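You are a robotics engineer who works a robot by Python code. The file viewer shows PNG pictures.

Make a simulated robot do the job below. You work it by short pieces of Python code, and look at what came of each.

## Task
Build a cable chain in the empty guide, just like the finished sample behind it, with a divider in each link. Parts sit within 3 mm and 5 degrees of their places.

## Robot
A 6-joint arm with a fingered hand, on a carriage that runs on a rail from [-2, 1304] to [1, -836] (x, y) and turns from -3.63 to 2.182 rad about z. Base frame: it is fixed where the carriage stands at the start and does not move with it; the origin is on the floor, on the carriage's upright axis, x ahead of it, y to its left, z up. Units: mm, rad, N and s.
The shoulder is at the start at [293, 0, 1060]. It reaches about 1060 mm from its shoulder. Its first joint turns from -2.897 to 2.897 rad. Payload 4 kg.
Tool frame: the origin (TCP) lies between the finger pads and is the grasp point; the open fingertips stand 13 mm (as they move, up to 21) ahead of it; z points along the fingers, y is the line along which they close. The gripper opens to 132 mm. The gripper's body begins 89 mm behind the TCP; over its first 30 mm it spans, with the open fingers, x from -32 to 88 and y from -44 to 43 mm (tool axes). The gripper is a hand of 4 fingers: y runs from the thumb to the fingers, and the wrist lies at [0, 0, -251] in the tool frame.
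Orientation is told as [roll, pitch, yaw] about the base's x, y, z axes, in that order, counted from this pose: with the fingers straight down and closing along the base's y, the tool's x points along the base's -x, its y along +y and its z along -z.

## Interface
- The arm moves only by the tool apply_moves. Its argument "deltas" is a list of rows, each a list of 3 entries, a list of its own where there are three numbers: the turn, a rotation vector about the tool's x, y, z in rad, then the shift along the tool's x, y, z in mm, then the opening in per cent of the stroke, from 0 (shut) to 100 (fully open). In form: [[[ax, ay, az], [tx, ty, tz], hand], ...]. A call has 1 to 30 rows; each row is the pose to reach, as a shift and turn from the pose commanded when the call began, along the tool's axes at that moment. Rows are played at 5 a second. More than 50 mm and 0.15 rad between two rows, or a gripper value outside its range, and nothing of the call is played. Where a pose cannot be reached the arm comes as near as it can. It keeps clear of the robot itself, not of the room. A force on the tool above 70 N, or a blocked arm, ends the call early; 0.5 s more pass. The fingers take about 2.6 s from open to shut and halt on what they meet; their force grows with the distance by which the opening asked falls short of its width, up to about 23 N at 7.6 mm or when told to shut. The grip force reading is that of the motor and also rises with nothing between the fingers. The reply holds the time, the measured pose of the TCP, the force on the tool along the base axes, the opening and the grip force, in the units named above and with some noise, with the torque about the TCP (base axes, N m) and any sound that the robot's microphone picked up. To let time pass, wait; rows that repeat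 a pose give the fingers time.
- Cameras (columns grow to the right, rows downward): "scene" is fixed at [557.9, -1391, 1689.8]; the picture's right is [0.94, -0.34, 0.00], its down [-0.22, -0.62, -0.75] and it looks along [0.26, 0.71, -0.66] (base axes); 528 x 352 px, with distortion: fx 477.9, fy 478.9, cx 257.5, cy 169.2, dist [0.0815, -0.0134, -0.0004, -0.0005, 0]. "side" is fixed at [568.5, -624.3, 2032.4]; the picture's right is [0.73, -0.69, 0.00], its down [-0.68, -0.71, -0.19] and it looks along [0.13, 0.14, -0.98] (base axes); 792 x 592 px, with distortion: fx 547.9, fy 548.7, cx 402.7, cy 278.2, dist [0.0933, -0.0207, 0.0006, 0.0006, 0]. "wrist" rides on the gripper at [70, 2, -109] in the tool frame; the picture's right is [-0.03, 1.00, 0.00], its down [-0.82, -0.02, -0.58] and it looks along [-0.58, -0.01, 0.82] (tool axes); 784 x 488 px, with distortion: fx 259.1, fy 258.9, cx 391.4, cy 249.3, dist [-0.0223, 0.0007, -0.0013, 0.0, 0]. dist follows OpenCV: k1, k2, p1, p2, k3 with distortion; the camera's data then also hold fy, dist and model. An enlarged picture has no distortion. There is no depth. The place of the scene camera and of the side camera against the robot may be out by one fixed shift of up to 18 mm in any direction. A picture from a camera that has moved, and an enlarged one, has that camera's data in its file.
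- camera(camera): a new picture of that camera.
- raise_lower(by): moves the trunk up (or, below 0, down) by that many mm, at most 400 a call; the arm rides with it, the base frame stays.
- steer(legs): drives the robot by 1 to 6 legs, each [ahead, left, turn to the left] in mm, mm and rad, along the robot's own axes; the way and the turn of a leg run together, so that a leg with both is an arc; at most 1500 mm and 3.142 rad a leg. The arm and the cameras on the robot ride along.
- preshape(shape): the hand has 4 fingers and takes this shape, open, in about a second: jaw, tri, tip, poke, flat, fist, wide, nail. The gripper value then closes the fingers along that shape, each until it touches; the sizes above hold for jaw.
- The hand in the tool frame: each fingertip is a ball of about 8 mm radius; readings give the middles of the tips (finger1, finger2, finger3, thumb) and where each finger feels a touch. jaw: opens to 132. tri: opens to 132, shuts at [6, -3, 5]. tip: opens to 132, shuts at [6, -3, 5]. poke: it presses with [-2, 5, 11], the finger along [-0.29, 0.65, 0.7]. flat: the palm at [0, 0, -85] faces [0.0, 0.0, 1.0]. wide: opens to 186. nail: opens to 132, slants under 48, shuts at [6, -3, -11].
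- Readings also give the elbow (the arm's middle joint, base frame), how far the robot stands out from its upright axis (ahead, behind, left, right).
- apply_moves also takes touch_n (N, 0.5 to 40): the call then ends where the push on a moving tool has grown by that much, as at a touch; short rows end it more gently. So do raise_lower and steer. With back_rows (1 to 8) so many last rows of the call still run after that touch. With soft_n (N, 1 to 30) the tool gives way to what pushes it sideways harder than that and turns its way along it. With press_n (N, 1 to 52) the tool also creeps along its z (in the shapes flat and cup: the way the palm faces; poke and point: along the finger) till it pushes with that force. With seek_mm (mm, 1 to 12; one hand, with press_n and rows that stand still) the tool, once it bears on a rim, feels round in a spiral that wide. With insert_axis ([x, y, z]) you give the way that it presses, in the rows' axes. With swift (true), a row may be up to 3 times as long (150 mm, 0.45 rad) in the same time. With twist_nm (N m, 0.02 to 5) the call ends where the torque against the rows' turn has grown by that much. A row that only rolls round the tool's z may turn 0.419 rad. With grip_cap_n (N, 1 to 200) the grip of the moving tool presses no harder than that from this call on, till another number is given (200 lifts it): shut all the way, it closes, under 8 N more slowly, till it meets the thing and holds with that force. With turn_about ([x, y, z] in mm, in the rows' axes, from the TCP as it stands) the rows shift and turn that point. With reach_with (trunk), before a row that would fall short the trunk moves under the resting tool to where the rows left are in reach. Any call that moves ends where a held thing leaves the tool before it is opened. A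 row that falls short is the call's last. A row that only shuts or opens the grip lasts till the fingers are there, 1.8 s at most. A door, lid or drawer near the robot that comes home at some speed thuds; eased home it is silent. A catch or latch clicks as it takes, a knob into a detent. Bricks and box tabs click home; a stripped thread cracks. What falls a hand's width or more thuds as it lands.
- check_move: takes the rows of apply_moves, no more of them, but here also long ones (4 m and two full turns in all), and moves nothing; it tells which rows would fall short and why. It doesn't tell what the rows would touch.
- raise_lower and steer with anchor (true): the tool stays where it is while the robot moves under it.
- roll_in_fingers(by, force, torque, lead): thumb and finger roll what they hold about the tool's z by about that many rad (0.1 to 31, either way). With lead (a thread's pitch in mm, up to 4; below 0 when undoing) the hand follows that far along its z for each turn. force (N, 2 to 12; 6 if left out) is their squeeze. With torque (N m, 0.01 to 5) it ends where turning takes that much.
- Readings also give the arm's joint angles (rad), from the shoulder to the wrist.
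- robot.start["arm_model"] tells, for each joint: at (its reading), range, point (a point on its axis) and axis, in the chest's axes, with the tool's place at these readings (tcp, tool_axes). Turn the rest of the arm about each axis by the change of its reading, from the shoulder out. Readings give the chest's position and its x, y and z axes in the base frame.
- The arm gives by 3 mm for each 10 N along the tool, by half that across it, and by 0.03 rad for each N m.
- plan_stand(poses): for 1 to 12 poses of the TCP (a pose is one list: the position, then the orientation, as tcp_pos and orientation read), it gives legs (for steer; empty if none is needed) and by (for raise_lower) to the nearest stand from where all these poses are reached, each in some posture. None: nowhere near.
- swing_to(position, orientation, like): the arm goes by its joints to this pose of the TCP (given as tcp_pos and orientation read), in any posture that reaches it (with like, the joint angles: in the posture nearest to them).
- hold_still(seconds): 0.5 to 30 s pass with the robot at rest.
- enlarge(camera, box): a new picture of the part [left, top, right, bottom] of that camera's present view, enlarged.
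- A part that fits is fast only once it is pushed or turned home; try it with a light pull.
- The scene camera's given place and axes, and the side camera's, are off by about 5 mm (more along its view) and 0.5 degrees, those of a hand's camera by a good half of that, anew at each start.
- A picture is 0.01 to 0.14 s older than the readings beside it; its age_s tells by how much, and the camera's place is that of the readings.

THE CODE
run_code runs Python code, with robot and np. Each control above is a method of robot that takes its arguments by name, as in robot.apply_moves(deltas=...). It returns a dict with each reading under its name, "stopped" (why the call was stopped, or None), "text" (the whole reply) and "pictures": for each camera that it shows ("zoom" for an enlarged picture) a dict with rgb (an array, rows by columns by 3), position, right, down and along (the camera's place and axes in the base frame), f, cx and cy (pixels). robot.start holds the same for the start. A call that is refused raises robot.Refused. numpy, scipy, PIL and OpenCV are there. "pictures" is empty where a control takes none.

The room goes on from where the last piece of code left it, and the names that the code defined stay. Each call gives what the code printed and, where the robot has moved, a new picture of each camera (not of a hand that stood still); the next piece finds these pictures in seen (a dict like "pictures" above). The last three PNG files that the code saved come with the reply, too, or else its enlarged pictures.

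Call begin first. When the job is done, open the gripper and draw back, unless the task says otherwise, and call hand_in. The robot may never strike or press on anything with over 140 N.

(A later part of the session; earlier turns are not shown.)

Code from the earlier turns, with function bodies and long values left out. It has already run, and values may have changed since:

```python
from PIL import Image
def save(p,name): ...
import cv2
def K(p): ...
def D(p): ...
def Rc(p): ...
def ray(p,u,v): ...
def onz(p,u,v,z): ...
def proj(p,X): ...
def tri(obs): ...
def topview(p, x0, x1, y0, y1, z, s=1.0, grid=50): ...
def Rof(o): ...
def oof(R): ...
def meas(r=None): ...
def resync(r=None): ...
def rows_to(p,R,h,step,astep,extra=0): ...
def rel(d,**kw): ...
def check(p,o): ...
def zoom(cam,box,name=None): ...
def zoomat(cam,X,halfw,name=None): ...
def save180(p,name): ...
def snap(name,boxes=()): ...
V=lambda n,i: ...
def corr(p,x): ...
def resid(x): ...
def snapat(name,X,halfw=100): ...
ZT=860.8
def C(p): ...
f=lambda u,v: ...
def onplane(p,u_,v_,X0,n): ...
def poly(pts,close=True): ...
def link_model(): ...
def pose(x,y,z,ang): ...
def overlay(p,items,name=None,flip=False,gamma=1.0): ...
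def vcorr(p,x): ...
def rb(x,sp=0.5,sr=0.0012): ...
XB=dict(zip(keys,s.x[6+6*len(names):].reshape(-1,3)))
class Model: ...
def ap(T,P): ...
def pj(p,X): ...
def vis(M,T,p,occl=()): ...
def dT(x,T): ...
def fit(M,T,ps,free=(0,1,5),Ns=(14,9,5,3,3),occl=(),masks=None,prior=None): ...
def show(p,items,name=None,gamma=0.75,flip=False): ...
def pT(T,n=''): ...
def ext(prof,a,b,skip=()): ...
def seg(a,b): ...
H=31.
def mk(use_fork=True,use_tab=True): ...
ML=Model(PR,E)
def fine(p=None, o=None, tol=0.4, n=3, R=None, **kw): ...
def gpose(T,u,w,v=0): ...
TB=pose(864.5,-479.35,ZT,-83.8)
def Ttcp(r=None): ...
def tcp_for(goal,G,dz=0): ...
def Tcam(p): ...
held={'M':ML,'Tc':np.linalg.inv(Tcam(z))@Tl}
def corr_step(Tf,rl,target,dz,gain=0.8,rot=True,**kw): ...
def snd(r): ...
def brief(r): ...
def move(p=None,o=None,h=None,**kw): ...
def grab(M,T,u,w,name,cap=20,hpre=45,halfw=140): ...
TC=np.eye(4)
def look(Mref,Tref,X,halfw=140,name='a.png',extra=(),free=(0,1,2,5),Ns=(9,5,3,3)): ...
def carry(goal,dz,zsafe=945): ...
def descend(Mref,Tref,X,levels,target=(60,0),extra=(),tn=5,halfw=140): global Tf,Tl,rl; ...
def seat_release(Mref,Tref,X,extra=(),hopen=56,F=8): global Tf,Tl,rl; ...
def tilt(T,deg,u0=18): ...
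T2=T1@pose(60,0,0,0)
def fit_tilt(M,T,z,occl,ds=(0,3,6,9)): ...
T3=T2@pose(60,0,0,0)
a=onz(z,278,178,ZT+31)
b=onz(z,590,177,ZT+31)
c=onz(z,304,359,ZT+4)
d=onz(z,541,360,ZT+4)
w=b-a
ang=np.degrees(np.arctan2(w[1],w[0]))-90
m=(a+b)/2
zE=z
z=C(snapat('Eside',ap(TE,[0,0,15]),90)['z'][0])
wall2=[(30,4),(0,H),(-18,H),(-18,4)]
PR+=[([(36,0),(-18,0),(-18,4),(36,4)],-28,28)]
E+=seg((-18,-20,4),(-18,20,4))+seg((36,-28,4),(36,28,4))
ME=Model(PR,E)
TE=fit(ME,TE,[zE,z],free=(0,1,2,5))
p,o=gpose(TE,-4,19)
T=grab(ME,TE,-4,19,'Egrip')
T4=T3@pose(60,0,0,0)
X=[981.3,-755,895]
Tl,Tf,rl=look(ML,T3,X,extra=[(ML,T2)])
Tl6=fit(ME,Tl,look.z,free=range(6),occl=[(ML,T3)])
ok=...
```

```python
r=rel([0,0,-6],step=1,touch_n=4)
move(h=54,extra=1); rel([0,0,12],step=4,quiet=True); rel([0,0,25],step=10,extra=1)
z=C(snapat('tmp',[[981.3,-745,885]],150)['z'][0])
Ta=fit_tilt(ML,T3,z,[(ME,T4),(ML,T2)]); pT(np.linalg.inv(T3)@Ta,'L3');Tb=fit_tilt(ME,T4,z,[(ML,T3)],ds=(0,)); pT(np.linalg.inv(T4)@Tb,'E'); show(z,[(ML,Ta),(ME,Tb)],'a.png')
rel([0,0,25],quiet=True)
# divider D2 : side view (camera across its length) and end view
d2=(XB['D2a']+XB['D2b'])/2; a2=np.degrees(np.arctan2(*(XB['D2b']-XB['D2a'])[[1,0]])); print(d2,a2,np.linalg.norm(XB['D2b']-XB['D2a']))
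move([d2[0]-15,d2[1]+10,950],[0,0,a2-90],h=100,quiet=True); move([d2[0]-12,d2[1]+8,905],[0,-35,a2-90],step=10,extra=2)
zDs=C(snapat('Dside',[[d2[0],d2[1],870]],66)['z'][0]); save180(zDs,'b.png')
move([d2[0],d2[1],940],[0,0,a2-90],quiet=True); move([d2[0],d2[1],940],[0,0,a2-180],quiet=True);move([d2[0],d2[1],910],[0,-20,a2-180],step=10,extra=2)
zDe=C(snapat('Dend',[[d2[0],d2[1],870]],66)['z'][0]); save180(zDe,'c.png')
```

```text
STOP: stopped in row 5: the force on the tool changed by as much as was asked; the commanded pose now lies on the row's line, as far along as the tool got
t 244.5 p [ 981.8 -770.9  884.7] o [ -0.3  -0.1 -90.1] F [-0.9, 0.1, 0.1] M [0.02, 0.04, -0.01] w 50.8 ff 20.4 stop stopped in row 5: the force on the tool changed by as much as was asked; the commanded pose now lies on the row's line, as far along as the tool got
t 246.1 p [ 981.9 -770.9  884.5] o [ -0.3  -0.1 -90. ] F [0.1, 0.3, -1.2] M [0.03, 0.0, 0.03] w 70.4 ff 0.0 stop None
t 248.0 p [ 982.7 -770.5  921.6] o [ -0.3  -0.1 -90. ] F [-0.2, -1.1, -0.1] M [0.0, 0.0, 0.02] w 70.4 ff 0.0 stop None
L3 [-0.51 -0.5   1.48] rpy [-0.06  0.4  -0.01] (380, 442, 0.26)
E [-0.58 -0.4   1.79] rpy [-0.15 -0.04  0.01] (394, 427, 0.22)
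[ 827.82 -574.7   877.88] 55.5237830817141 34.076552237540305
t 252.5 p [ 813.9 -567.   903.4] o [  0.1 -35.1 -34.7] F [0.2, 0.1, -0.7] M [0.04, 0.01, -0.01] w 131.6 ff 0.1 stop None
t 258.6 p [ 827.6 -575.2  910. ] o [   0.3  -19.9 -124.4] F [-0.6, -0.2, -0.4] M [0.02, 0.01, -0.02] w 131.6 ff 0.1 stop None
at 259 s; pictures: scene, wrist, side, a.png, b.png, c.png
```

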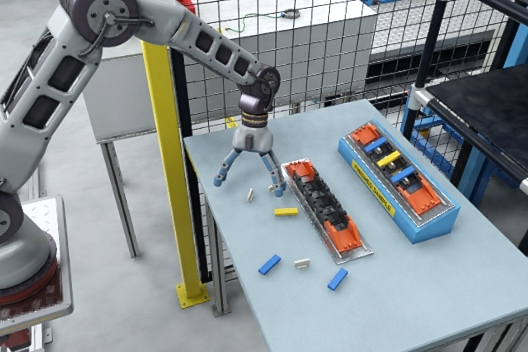

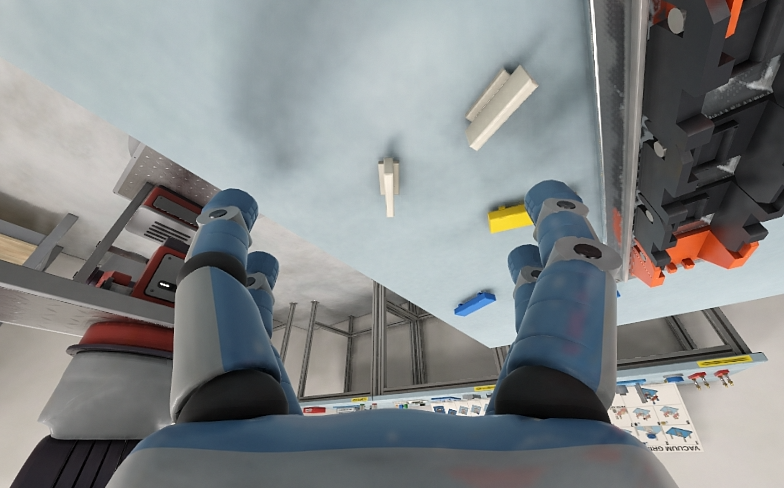

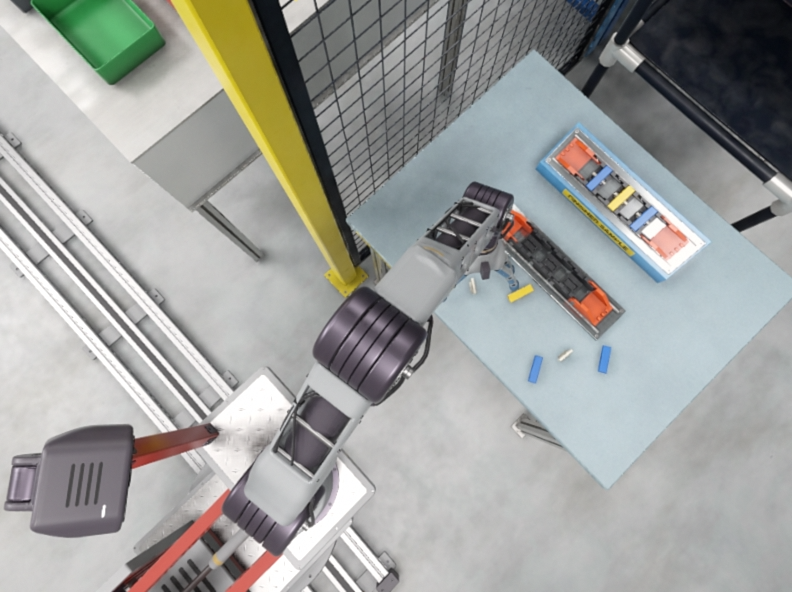

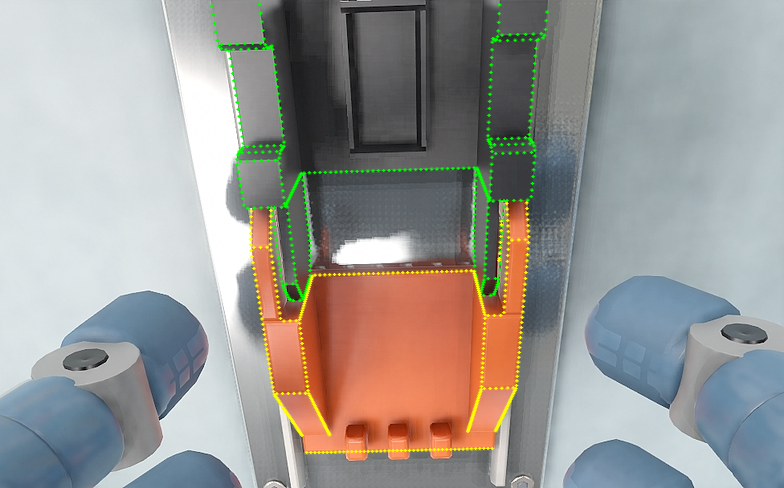

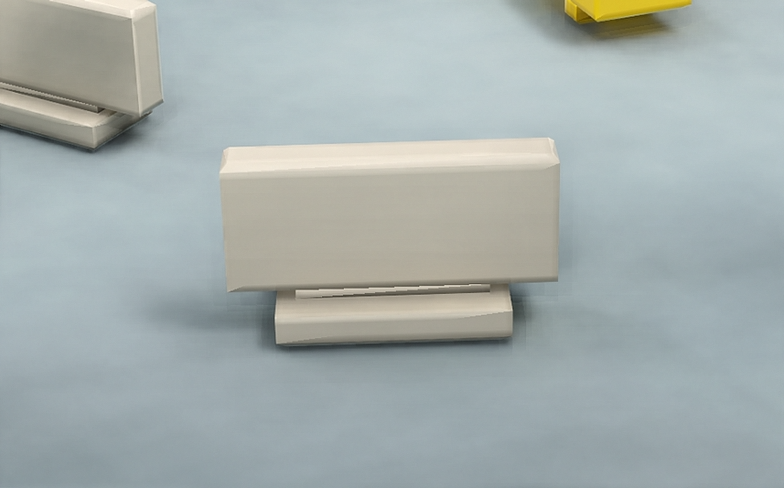

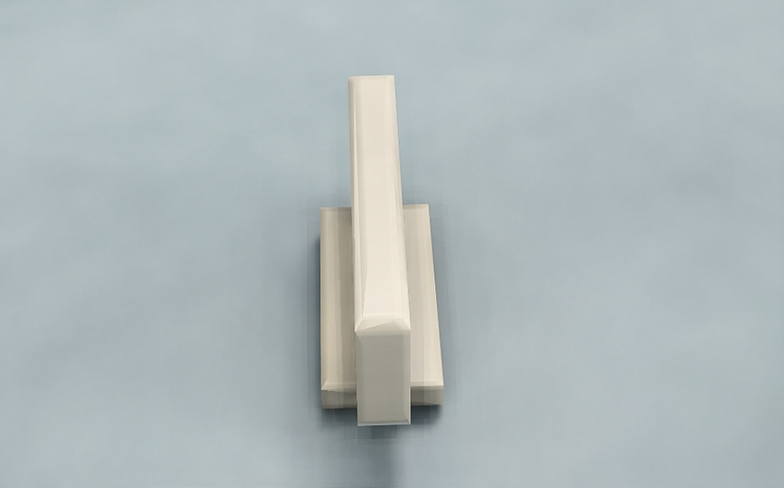

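```python
TD=pose(d2[0],d2[1],ZT,a2); Ti=np.linalg.inv(TD); uu=TD[:3,0]; vv=TD[:3,1]
sv=np.sign(ap(Ti,zDs['position'])[1]); print(sv)
for a,off in [((221,177),2.5),((560,165),2.5),((224,149),-2.5),((552,138),-2.5),((227,291),2.5),((558,281),2.5),((275,322),6),((512,311),6),((277,346),6),((512,336),6)]:
    print(a,ap(Ti,onplane(zDs,*f(*a),ap(TD,[0,sv*off,0]),vv)))
for a,off in [((355,330),17),((410,328),17),((349,76),-17),((394,76),-17),((358,426),17),((411,424),17),((323,389),12),((443,386),12),((323,409),12),((442,405),12),((321,208),-12),((429,204),-12)]:
    print(a,ap(Ti,onplane(zDe,*f(*a),ap(TD,[off,0,0]),uu)))
# socket height from two views of link B
b=C(V('Btop',0)); c=C(V('Bpre',0)); Tb_=fit(ML,TB,b,free=(0,1,2,5)); Tc_=fit(ML,TB,c,free=(0,1,2,5))
def inframe(p,T):
    q=dict(p); Ti=np.linalg.inv(T); q['position']=ap(Ti,np.array(p['position'])); q['right'],q['down'],q['along']=Rc(p)@Ti[:3,:3].T; return q
b=inframe(b,Tb_);c=inframe(c,Tc_)
print(tri([(b,*f(320,289)),(c,351,148)]),tri([(b,*f(305,195)),(c,439,146)]),tri([(b,*f(450,174)),(c,440,274)]))
im=Image.fromarray((255*(V('Btop',0)['rgb'][170:340,290:510]/255.)**0.6).astype(np.uint8)).resize((880,680),Image.BICUBIC); im.save('a.png')
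im=Image.fromarray((255*(V('Apre',0)['rgb'][125:295,300:520]/255.)**0.8).astype(np.uint8)).resize((880,680),Image.BICUBIC); im.save('b.png')
```

```text
1.0
(221, 177) [16.99  2.5  18.53]
(560, 165) [-16.94   2.5   18.68]
(224, 149) [17.06 -2.5  19.1 ]
(552, 138) [-16.73  -2.5   19.19]
(227, 291) [17.16  2.5   5.43]
(558, 281) [-16.91   2.5    5.32]
(275, 322) [12.13  6.    3.83]
(512, 311) [-11.83   6.     4.19]
(277, 346) [12.07  6.    1.  ]
(512, 336) [-11.84   6.     1.25]
(355, 330) [17.   -3.63 16.49]
(410, 328) [17.    1.35 16.53]
(349, 76) [-17.    -3.6   16.72]
(394, 76) [-17.     1.3   16.52]
(358, 426) [17.   -3.64  2.49]
(411, 424) [17.    1.44  2.53]
(323, 389) [12.   -7.    1.61]
(443, 386) [12.    4.86  1.48]
(323, 409) [12.   -7.11 -1.53]
(442, 405) [12.    4.8  -1.51]
(321, 208) [-12.    -7.16   1.69]
(429, 204) [-12.     4.92   1.8 ]
(array([-13.39,  -8.48,   5.04]), array([0.01, 0.01])) (array([-14.22,   8.45,   7.52]), array([0.07, 0.07])) (array([13.75,  8.47,  7.07]), array([0.03, 0.03]))
at 259 s; pictures: a.png, b.png
```

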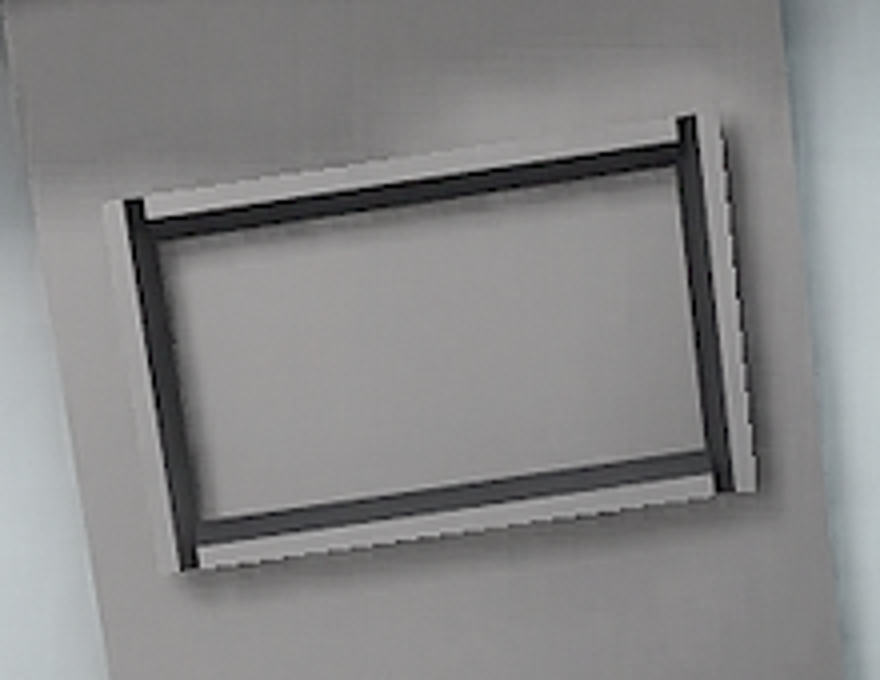

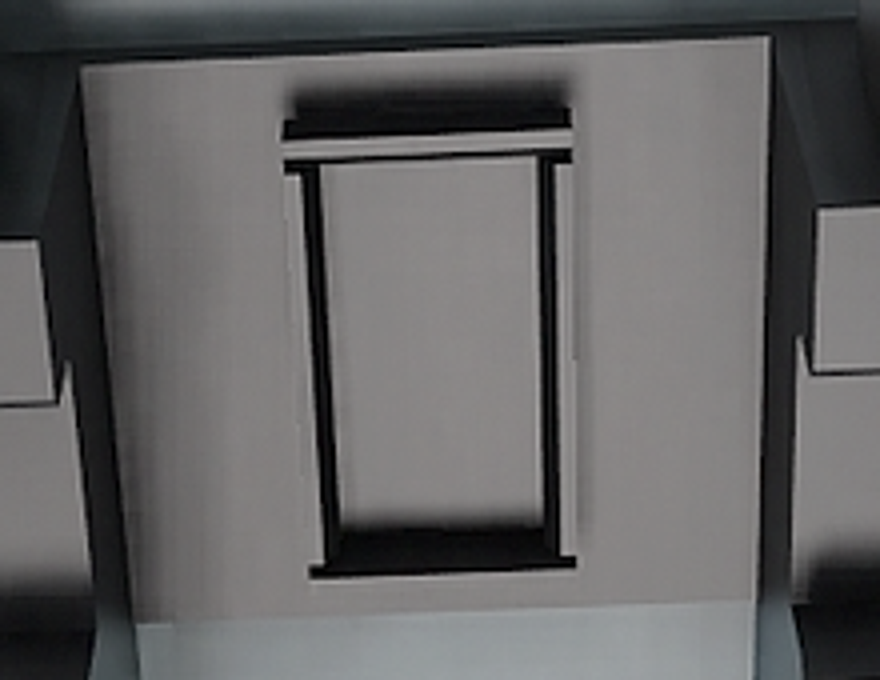

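```python
move([830,-620,960],[0,0,-110],quiet=True)
r=robot.preshape(shape='tip'); last=r; print(r['text'])
ims=[]
for h in (35,24,4):
    r=move(h=h,extra=1); print(r['fingertips'])
    ims.append(zoomat('scene',[830,-620,1010],60)['rgb']); ims.append(np.array(Image.fromarray(r['pictures']['wrist']['rgb']).resize((528,352))) if 'wrist' in r['pictures'] else ims[-1]*0)
save(np.vstack([np.hstack([ims[i][:352,:528],ims[i+1]]) for i in (0,2,4)]),'a.png')
```

```text
clock: 260.8
tcp_pos: [831.3, -621.2, 959.8]
orientation: [0.003, 0.002, -1.924]
contact_force: [-0.2, 0.0, -0.3]
moment: [0.01, 0.01, 0.02]
grip_width: 131.6
finger_force: 0.0
shape: tip
fingertips: [[18.5, 74.3, 4.7], [-18.5, 74.0, 5.6], [-17.8, -73.8, 4.8], [19.2, -74.6, 6.4]]
joint angles: [0.031, 0.456, 0.0, 1.815, 0.0, 0.866, 0.33]
elbow: [517.5, -611.7, 1423.6]
trunk travel left (down, up): [-375.0, 253.0]
robot x, y, heading: [2.0, -610.4, 0.007]
stands out: [917.0, 300.0, 2145.0, 457.0]
chest position: [294.0, -608.5, 1060.3]
chest axes: [[1.0, 0.0073, 0.0], [-0.0073, 1.0, 0.0], [0.0, 0.0, 1.0]]
t 263.0 p [ 831.3 -621.2  959.8] o [   0.2    0.1 -110.2] F [-0.2, -0.5, -0.1] M [0.01, 0.0, -0.01] w 44.6 ff 0.1 stop None
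[[18.2, 30.8, 6.0], [-18.3, 31.5, 6.1], [-17.8, -31.2, 4.9], [19.2, -31.7, 5.6]]
t 264.1 p [ 831.3 -621.2  959.8] o [   0.2    0.1 -110.2] F [-0.8, -1.1, 0.6] M [-0.02, 0.01, -0.03] w 30.8 ff 0.0 stop None
[[18.1, 23.4, 5.4], [-18.4, 23.6, 4.6], [-18.0, -23.5, 4.5], [20.1, -24.2, 4.4]]
t 265.5 p [ 831.3 -621.2  959.8] o [   0.2    0.1 -110.2] F [0.1, -1.2, 0.4] M [0.01, -0.02, 0.01] w 6.0 ff 0.1 stop None
[[18.6, 9.3, 3.8], [-18.2, 9.2, 4.4], [-17.4, -8.6, 4.6], [19.3, -10.4, 5.2]]
Traceback (most recent call last):
  File "code53", line 7, in <module>
    save(np.vstack([np.hstack([ims[i][:352,:528],ims[i+1]]) for i in (0,2,4)]),'a.png')
                    ~~~~~~~~~^^^^^^^^^^^^^^^^^^^^^^^^^^^^^^
ValueError: all the input array dimensions except for the concatenation axis must match exactly, but along dimension 0, the array at index 0 has size 352 and the array at index 1 has size 354
at 266 s; pictures: scene, wrist, side, 358_zoom.png, 361_zoom.png, 364_zoom.png
```

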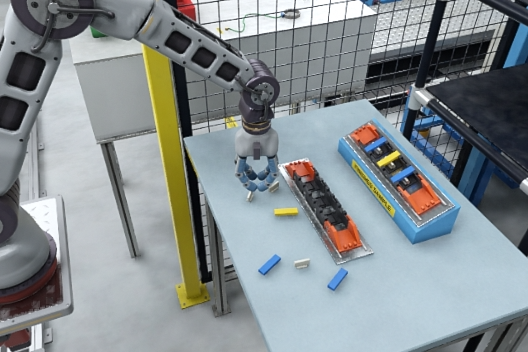

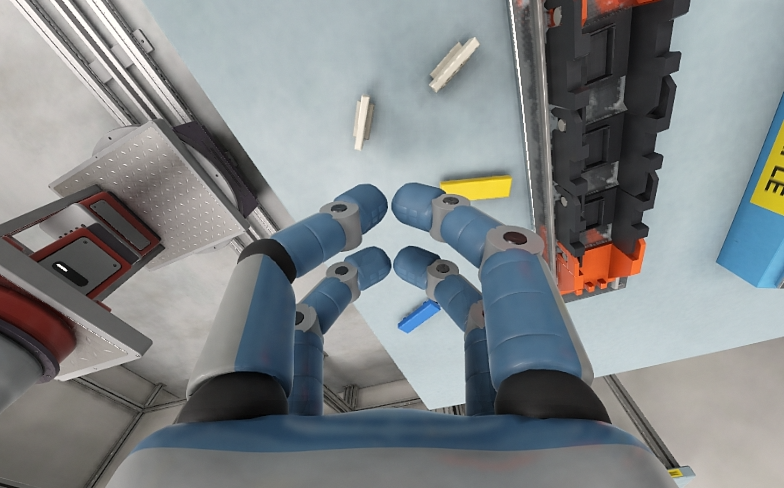

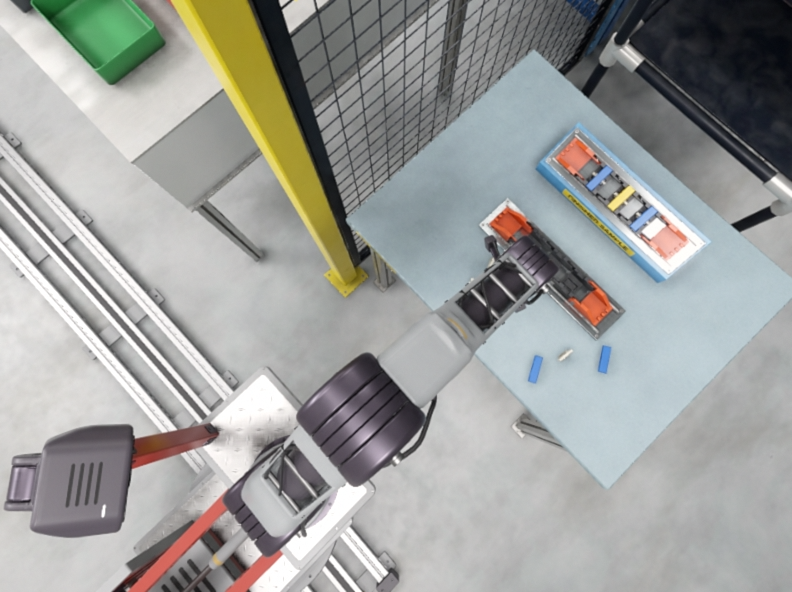

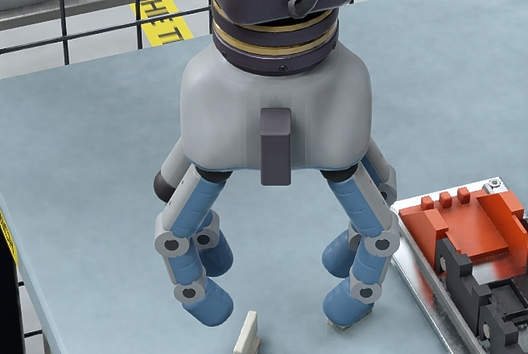

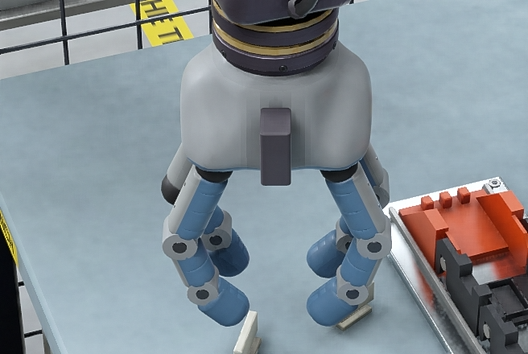

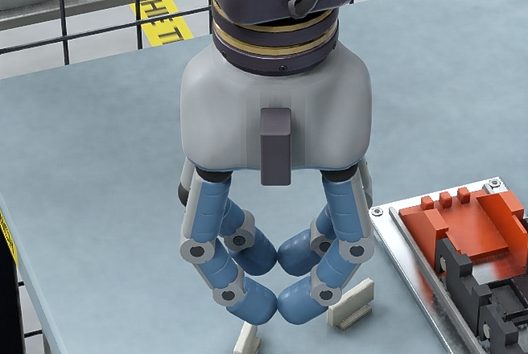

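```python
r=move(h=23,extra=1); print(r['fingertips'])
w=robot.camera(camera='wrist')['pictures']['wrist']
def toolcam(p):
    q=dict(p); q['position']=TC[:3,3]; q['right'],q['down'],q['along']=TC[:3,:3].T; return q
zf=toolcam(zoom('wrist',[250,160,560,353])); save(zf,'a.png')
zsd=zoomat('scene',[830,-620,985],44,'b.png')
```

```text
t 266.7 p [ 831.3 -621.2  959.8] o [   0.2    0.1 -110.2] F [-0.1, -0.1, 0.0] M [0.02, 0.02, 0.03] w 29.5 ff 0.1 stop None
[[17.8, 23.2, 4.5], [-18.0, 22.6, 4.4], [-18.5, -23.2, 5.6], [19.7, -22.9, 5.3]]
at 267 s; pictures: scene, wrist, side, a.png, b.png
```

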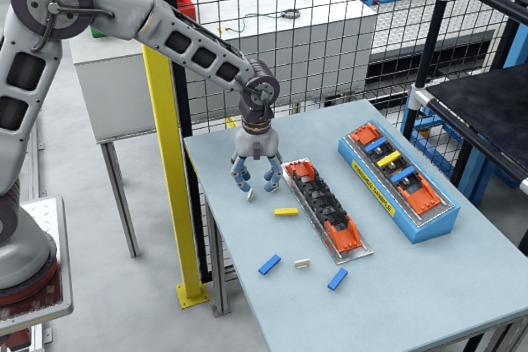

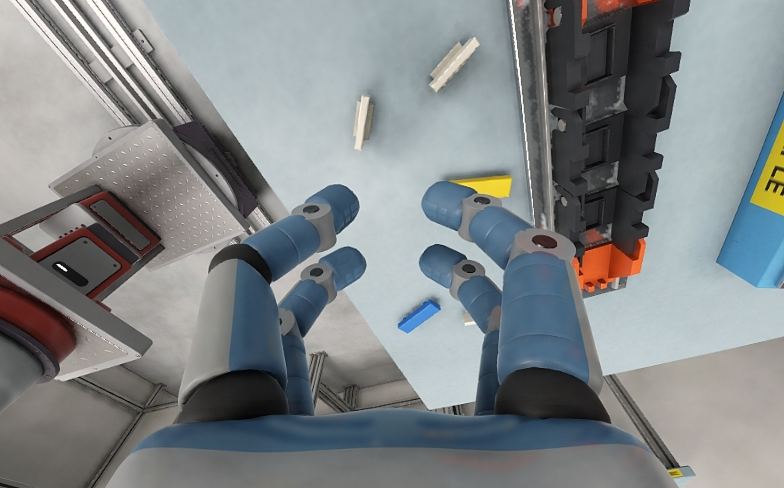

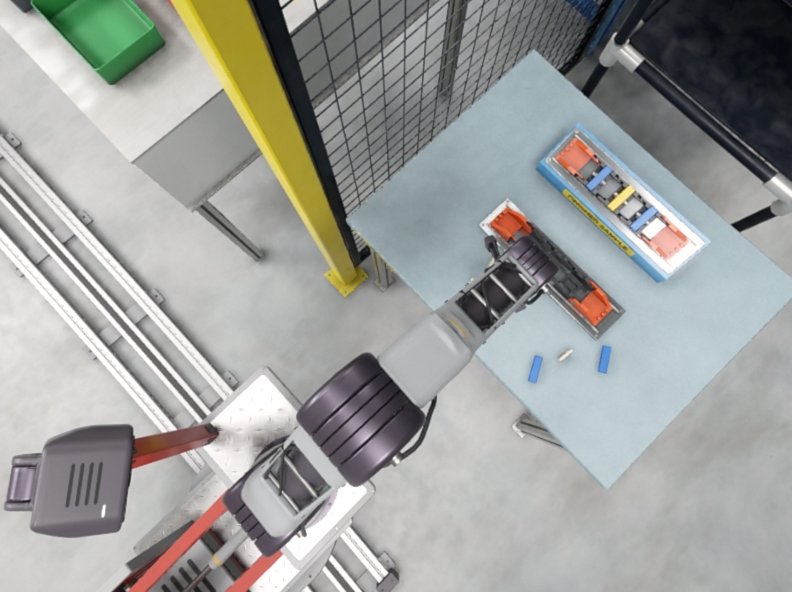

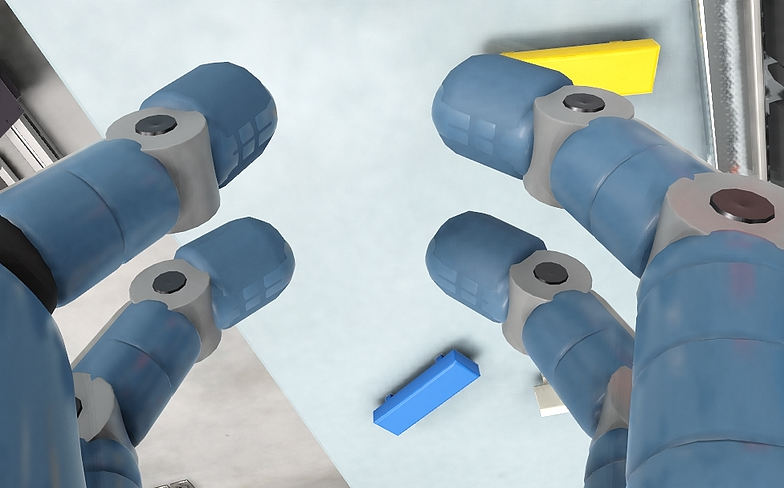

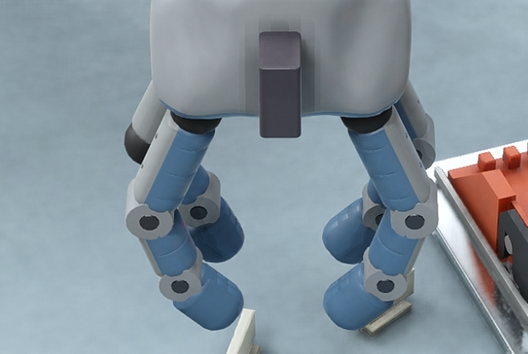

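```python
zsh=dict(zf); zsh['position']=zf['position']+np.array([36,0,0])
print('DIP disc',tri([(zf,584,102),(zsh,550,272)]))
for xx in (27,28,29): print(xx,onplane(zf,584,102,np.array([xx,0,0.]),np.array([1.,0,0])),onplane(zf,743,204,np.array([xx+1,0,0.]),np.array([1.,0,0])),onplane(zf,170,281,np.array([xx-36,0,0.]),np.array([1.,0,0])))
im=zf['rgb'].copy()
for c in [(18,23,5),(-18,23,5),(-18,-23,5),(19.5,-23,5)]:
    q=pj(zf,np.array([c],float))[0]; d=(Rc(zf)@(np.array(c)-zf['position']))[2]; cv2.circle(im,tuple(np.round(q).astype(int)),int(round(8*zf['f']/d)),(255,0,0),1)
save(im,'a.png')
```

```text
DIP disc (array([ 27.86,  37.92, -12.48]), array([0.18, 0.18]))
27 [ 27.    38.77 -10.72] [ 28.    48.86 -43.32] [ -9.   -37.32 -11.36]
28 [ 28.    37.98 -12.85] [ 29.    47.83 -44.78] [ -8.   -36.85 -12.55]
29 [ 29.    37.2  -14.97] [ 30.    46.81 -46.24] [ -7.   -36.37 -13.74]
at 267 s; pictures: a.png
```

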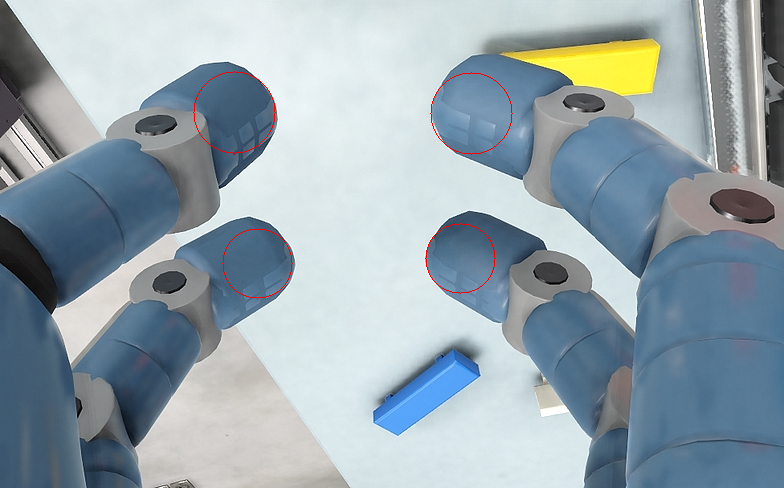

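```python
def boxE(u,v,w0,w1):
    return ext([(-u,w0),(u,w0),(u,w1),(-u,w1)],-v,v)
rect=lambda u,w0,w1:[(-u,w0),(u,w0),(u,w1),(-u,w1)]
MD=Model([(rect(17,4.2,18),-2.5,2.5),(rect(12,0,3),-6,6),(rect(10,3,4.2),-2.5,2.5)],boxE(16.95,2.45,4.3,17.8)+boxE(11.95,5.95,0.1,2.9),res=0.25)
def fmask(p,r=None,rad=11.5):
    r=r or last; m=np.zeros(p['rgb'].shape[:2],np.uint8); Tt=Tcam(p)@np.linalg.inv(TC)
    for tp in r['fingertips']:
        sg=np.sign(tp[1]); x=18.5*np.sign(tp[0]); y=abs(tp[1])
        ch=np.array([[x,sg*y,5],[x,sg*(y+14.5-0.06*(y-23)),-12.5],[x,sg*(47.5+0.5*(y-23)),-45],[x,sg*34,-90]]); rs=[9.3,rad,rad+2,rad+3]
        for i in range(3):
            for t in np.linspace(0,1,8):
                c=ap(Tt,ch[i]*(1-t)+ch[i+1]*t); d=(Rc(p)@(c-p['position']))[2]
                if d>15:
                    q=pj(p,c[None])[0]; cv2.circle(m,tuple(np.round(q).astype(int)),int((rs[i]*(1-t)+rs[i+1]*t)*p['f']/d),1,-1)
    return m>0
PIN=np.array([-18.,0,5]); TH=33
def pinch_pose(X,psi,th=TH):
    R=Rof(np.radians([0,th,psi])); return np.array(X,float)-R@PIN,R
d1=(XB['D1a']+XB['D1b'])/2; a1=np.degrees(np.arctan2(*(XB['D1b']-XB['D1a'])[[1,0]])); TD1=pose(d1[0],d1[1],ZT,a1)
robot.preshape(shape='jaw')
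p,R=pinch_pose(ap(TD1,[0,0,15+45]),a1-90); print(check(p,[0,TH,a1-90]))
move(p+[0,0,30],R=R,h=33,quiet=True); move(p,R=R,step=8,quiet=True); rel([0,0,-22],step=4,extra=2)
z=C(snapat('tmp',[ap(TD1,[0,0,12])],75)['z'][0]); mk_=fmask(z)
T=fit(MD,TD1,z,free=(0,1,2,5),Ns=(20,14,9,5,3),masks=[mk_]); pT(T); pT(TD1); im=show(z,[(MD,T)],gamma=1.3); im[mk_]=im[mk_]//2; save(im,'a.png')
print('in tool',np.linalg.inv(Tcam(z)@np.linalg.inv(TC))@T@np.array([0,0,15,1]))
```

```text
every row is in reach
fingertips at the last pose, as now bent (base frame): [[949.0, -507.0, 940.0], [961.0, -535.0, 920.0], [829.0, -596.0, 920.0], [816.0, -568.0, 941.0]]
t 272.8 p [ 890.3 -555.   913.1] o [ -0.3  33.2 -65.5] F [0.6, -0.7, 0.7] M [-0.01, -0.01, -0.03] w 44.3 ff 0.0 stop None
 [ 895.44 -566.37  862.08] rpy [ 0.    0.   24.71] (154, 189, 0.46)
 [ 895.   -566.15  860.8 ] rpy [ 0.    0.   24.89] (154, 189, 0.46)
in tool [-29.13  -0.07  22.18   1.  ]
at 273 s; pictures: scene, wrist, side, a.png
```

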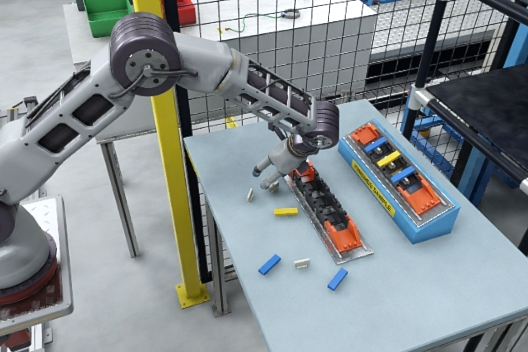

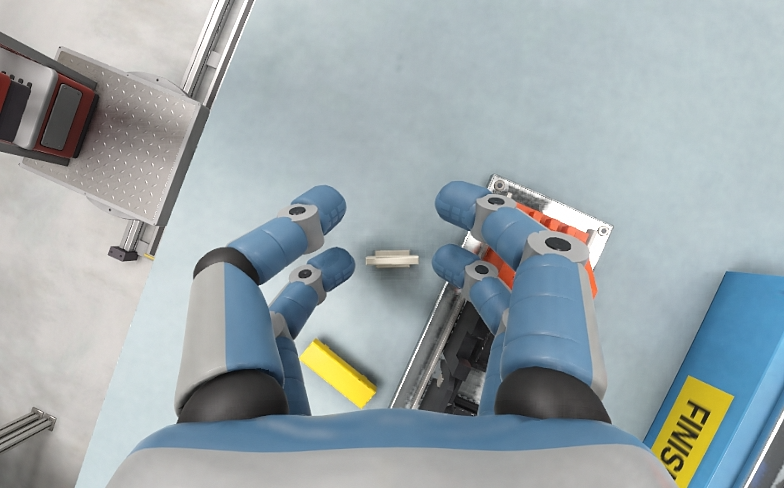

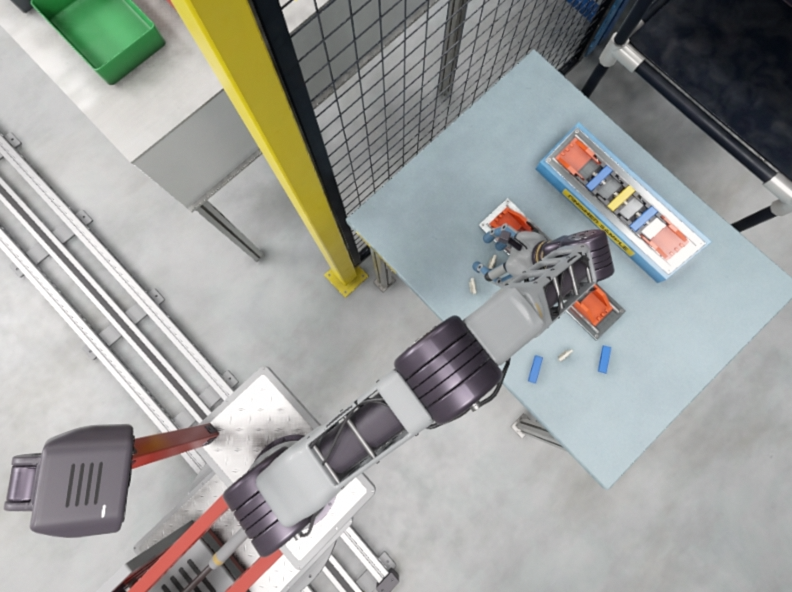

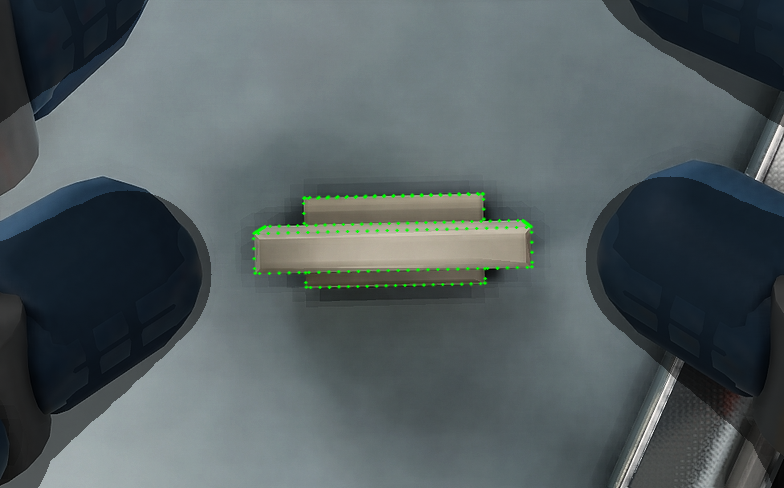

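```python
def div_look(T,name='a.png',free=(0,1,5)):
    z=C(snapat('tmp',[ap(T,[0,0,12])],75)['z'][0]); mk_=fmask(z)
    T=fit(MD,T,z,free=free,Ns=(20,14,9,5,3),masks=[mk_]); Tt=Tcam(z)@np.linalg.inv(TC)
    e=ap(T,[0,0,14.5])-ap(Tt,PIN); pT(T,' div'); print('  target-pinch in divider axes',T[:3,:3].T@e,'yaw err',np.degrees(np.arcsin((T[:3,:3].T@Tt[:3,1])[1])))
    im=show(z,[(MD,T)],gamma=1.0)
    for tp in last['fingertips'][1:3]:
        c=ap(Tt,[-18,tp[1],5]); q=pj(z,c[None])[0]; d=(Rc(z)@(c-z['position']))[2]; cv2.circle(im,tuple(np.round(q).astype(int)),int(round(8*z['f']/d)),(255,0,0),1); cv2.circle(im,tuple(np.round(q).astype(int)),2,(255,0,0),-1)
    save(im,name); div_look.z=z
    return T,e
T,e=div_look(TD1)
r=rel([e[0]*.7,e[1]*.7,e[2]+6],step=3,extra=2,touch_n=3); T,e=div_look(TD1)
r=rel([e[0]*.7,e[1]*.7,e[2]],step=1.5,extra=2,touch_n=3); T,e=div_look(TD1)
```

```text
div [ 895.42 -566.48  860.8 ] rpy [ 0.    0.   24.73] (154, 189, 0.58)
  target-pinch in divider axes [ -0.2    0.   -22.25] yaw err 0.03269305393785838
t 274.6 p [ 890.9 -554.8  897.2] o [ -0.3  33.2 -65.4] F [0.8, -1.2, 0.9] M [-0.03, -0.01, -0.01] w 44.3 ff 0.0 stop None
 div [ 893.83 -565.63  860.8 ] rpy [ 0.    0.   24.56] (155, 189, 0.68)
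  target-pinch in divider axes [-0.27  0.29 -8.17] yaw err 0.1494898383085662
t 276.6 p [ 890.7 -555.4  889.5] o [ -0.3  33.2 -65.5] F [-1.2, 0.0, -0.3] M [-0.05, -0.06, 0.0] w 43.8 ff 0.1 stop None
 div [ 895.06 -565.91  860.8 ] rpy [ 0.    0.   24.63] (151, 187, 0.61)
  target-pinch in divider axes [0.08 0.07 0.13] yaw err 0.1132966651512889
at 277 s; pictures: scene, wrist, side, a.png
```

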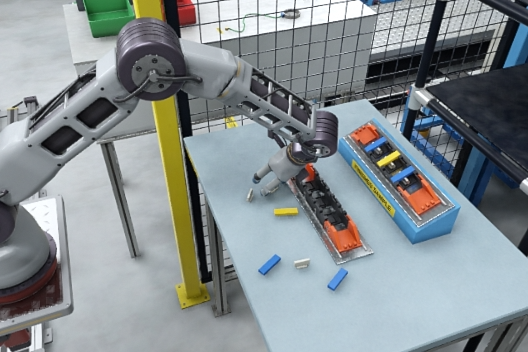

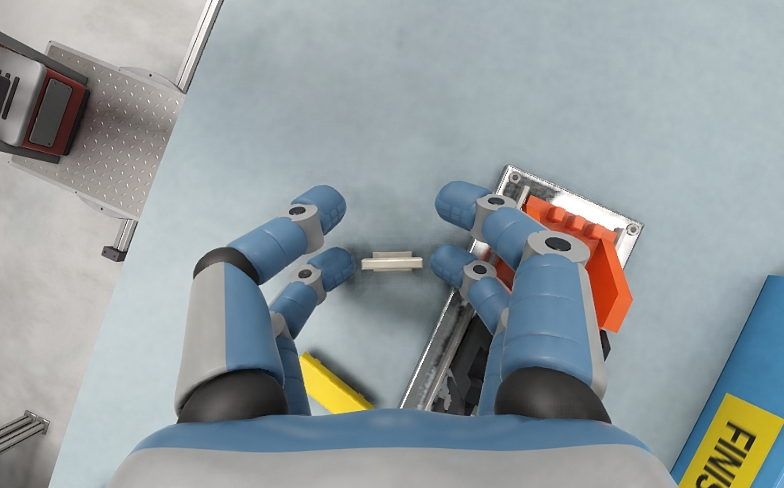

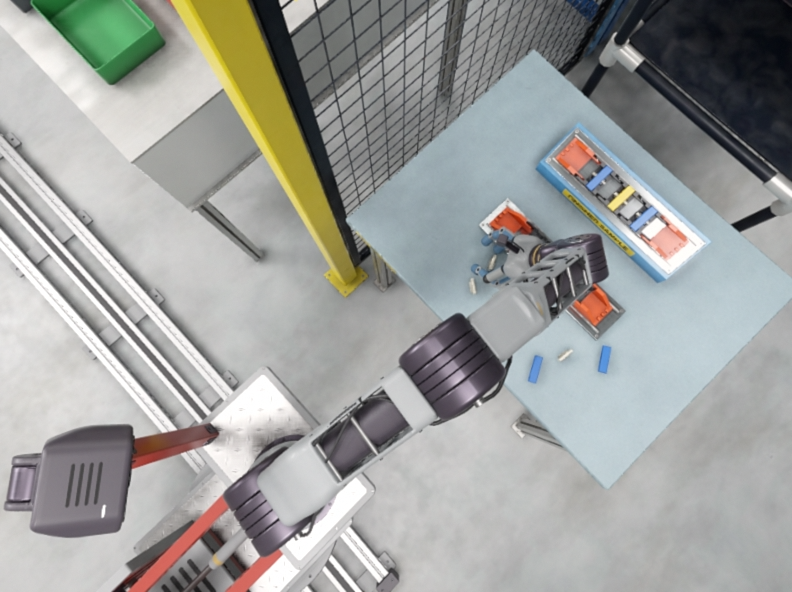

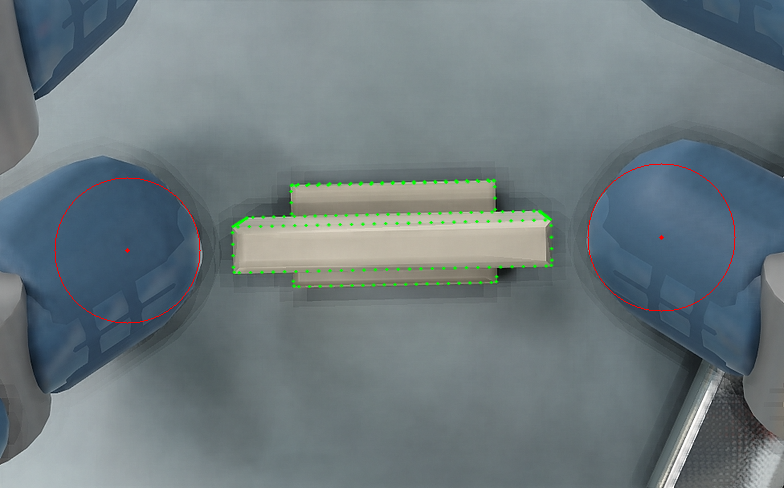

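```python
r=move(h=22,extra=3,grip_cap_n=10); print(r['fingertips'],r.get('touch'))
T,e=div_look(T,free=range(6))
```

```text
t 278.5 p [ 891.  -555.5  889.7] o [ -0.4  33.2 -65.5] F [0.3, 0.4, 0.7] M [-0.03, 0.0, -0.04] w 28.5 ff 0.1 stop None
[[17.8, 22.3, 5.0], [-18.2, 23.8, 6.0], [-17.8, -23.1, 6.5], [18.5, -21.3, 4.8]] [None, [-18.4, 17.3, 6.4], [-18.7, -16.8, 5.2], None]
 div [ 895.6  -565.04  863.2 ] rpy [-3.42 -3.03 24.71] (147, 197, 0.38)
  target-pinch in divider axes [0.05 1.5  2.38] yaw err 0.23614456880867668
at 279 s; pictures: scene, wrist, side, a.png
```

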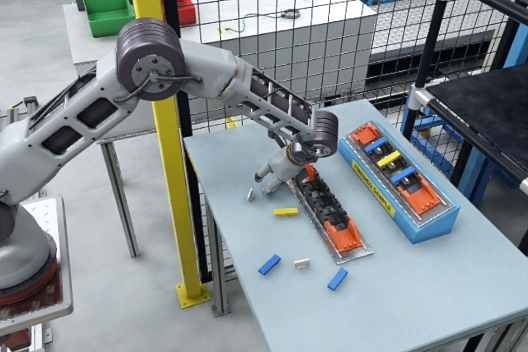

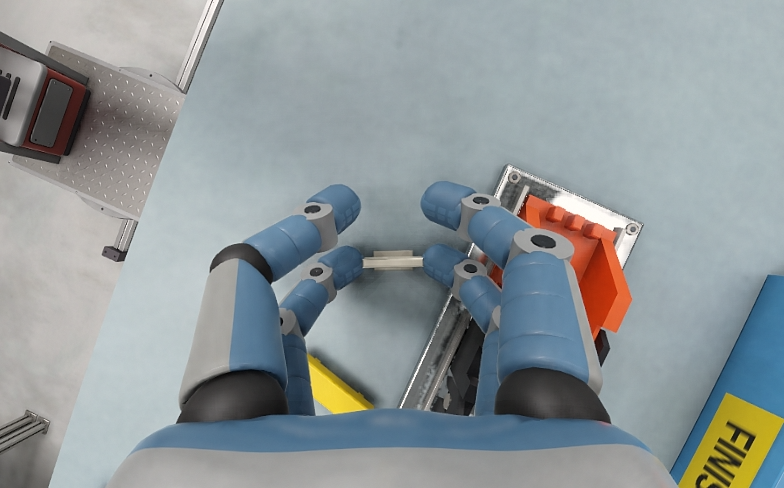

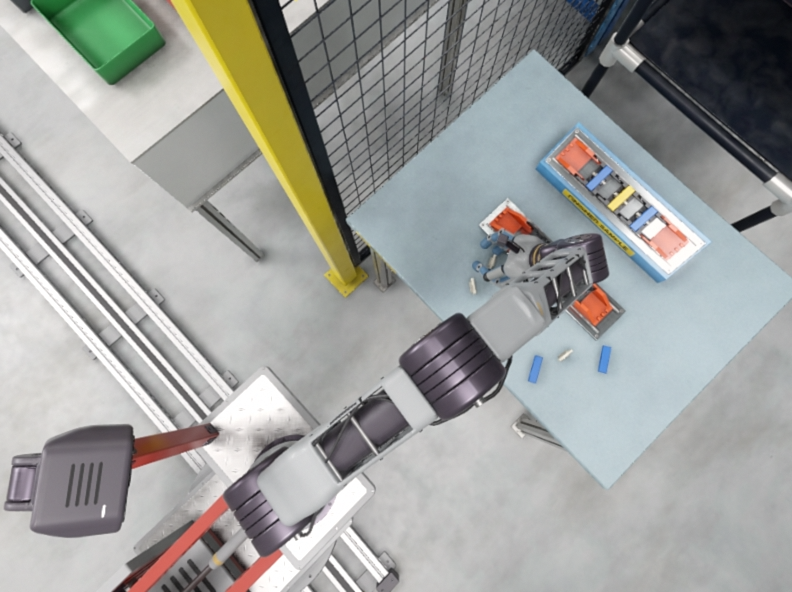

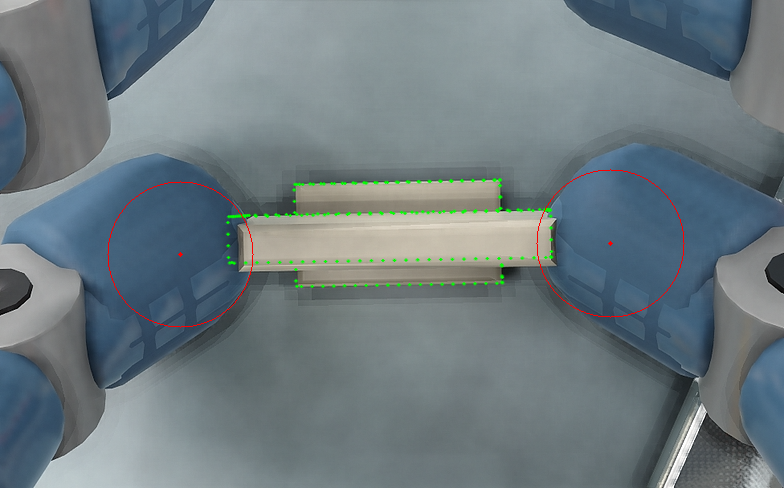

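```python
z0=div_look.z; T=fit(MD,TD1,z0,free=(0,1,5),masks=[fmask(z0)]); pT(T); held['M']=MD; held['Tc']=np.linalg.inv(Tcam(z0))@T
r=rel([0,0,6],step=2,extra=1); r=rel([0,0,14],step=4,extra=1); print(r['fingertips'],r.get('touch'))
z=C(snapat('tmp',[ap(T,[0,0,32])],75)['z'][0]); T=Tcam(z)@held['Tc']; show(z,[(MD,T)],'a.png',gamma=1)
zs=zoomat('scene',ap(T,[0,0,10]),44,'b.png')
```

```text
[ 895.56 -565.09  860.8 ] rpy [ 0.    0.   24.42] (138, 188, 0.59)
t 279.8 p [ 890.1 -555.6  896.2] o [ -0.2  33.2 -65.4] F [0.5, -0.4, -0.3] M [0.03, -0.01, 0.01] w 29.1 ff 0.1 stop None
t 281.0 p [ 889.3 -555.8  910.4] o [ -0.2  33.1 -65.4] F [-0.5, -0.4, 0.9] M [-0.03, 0.02, 0.01] w 28.5 ff 0.0 stop None
[[17.8, 22.3, 5.0], [-18.2, 23.5, 5.2], [-18.0, -23.2, 5.9], [18.5, -21.3, 4.8]] [None, [-17.1, 17.1, 4.9], [-17.3, -16.7, 5.6], None]
at 281 s; pictures: scene, wrist, side, a.png, b.png
```

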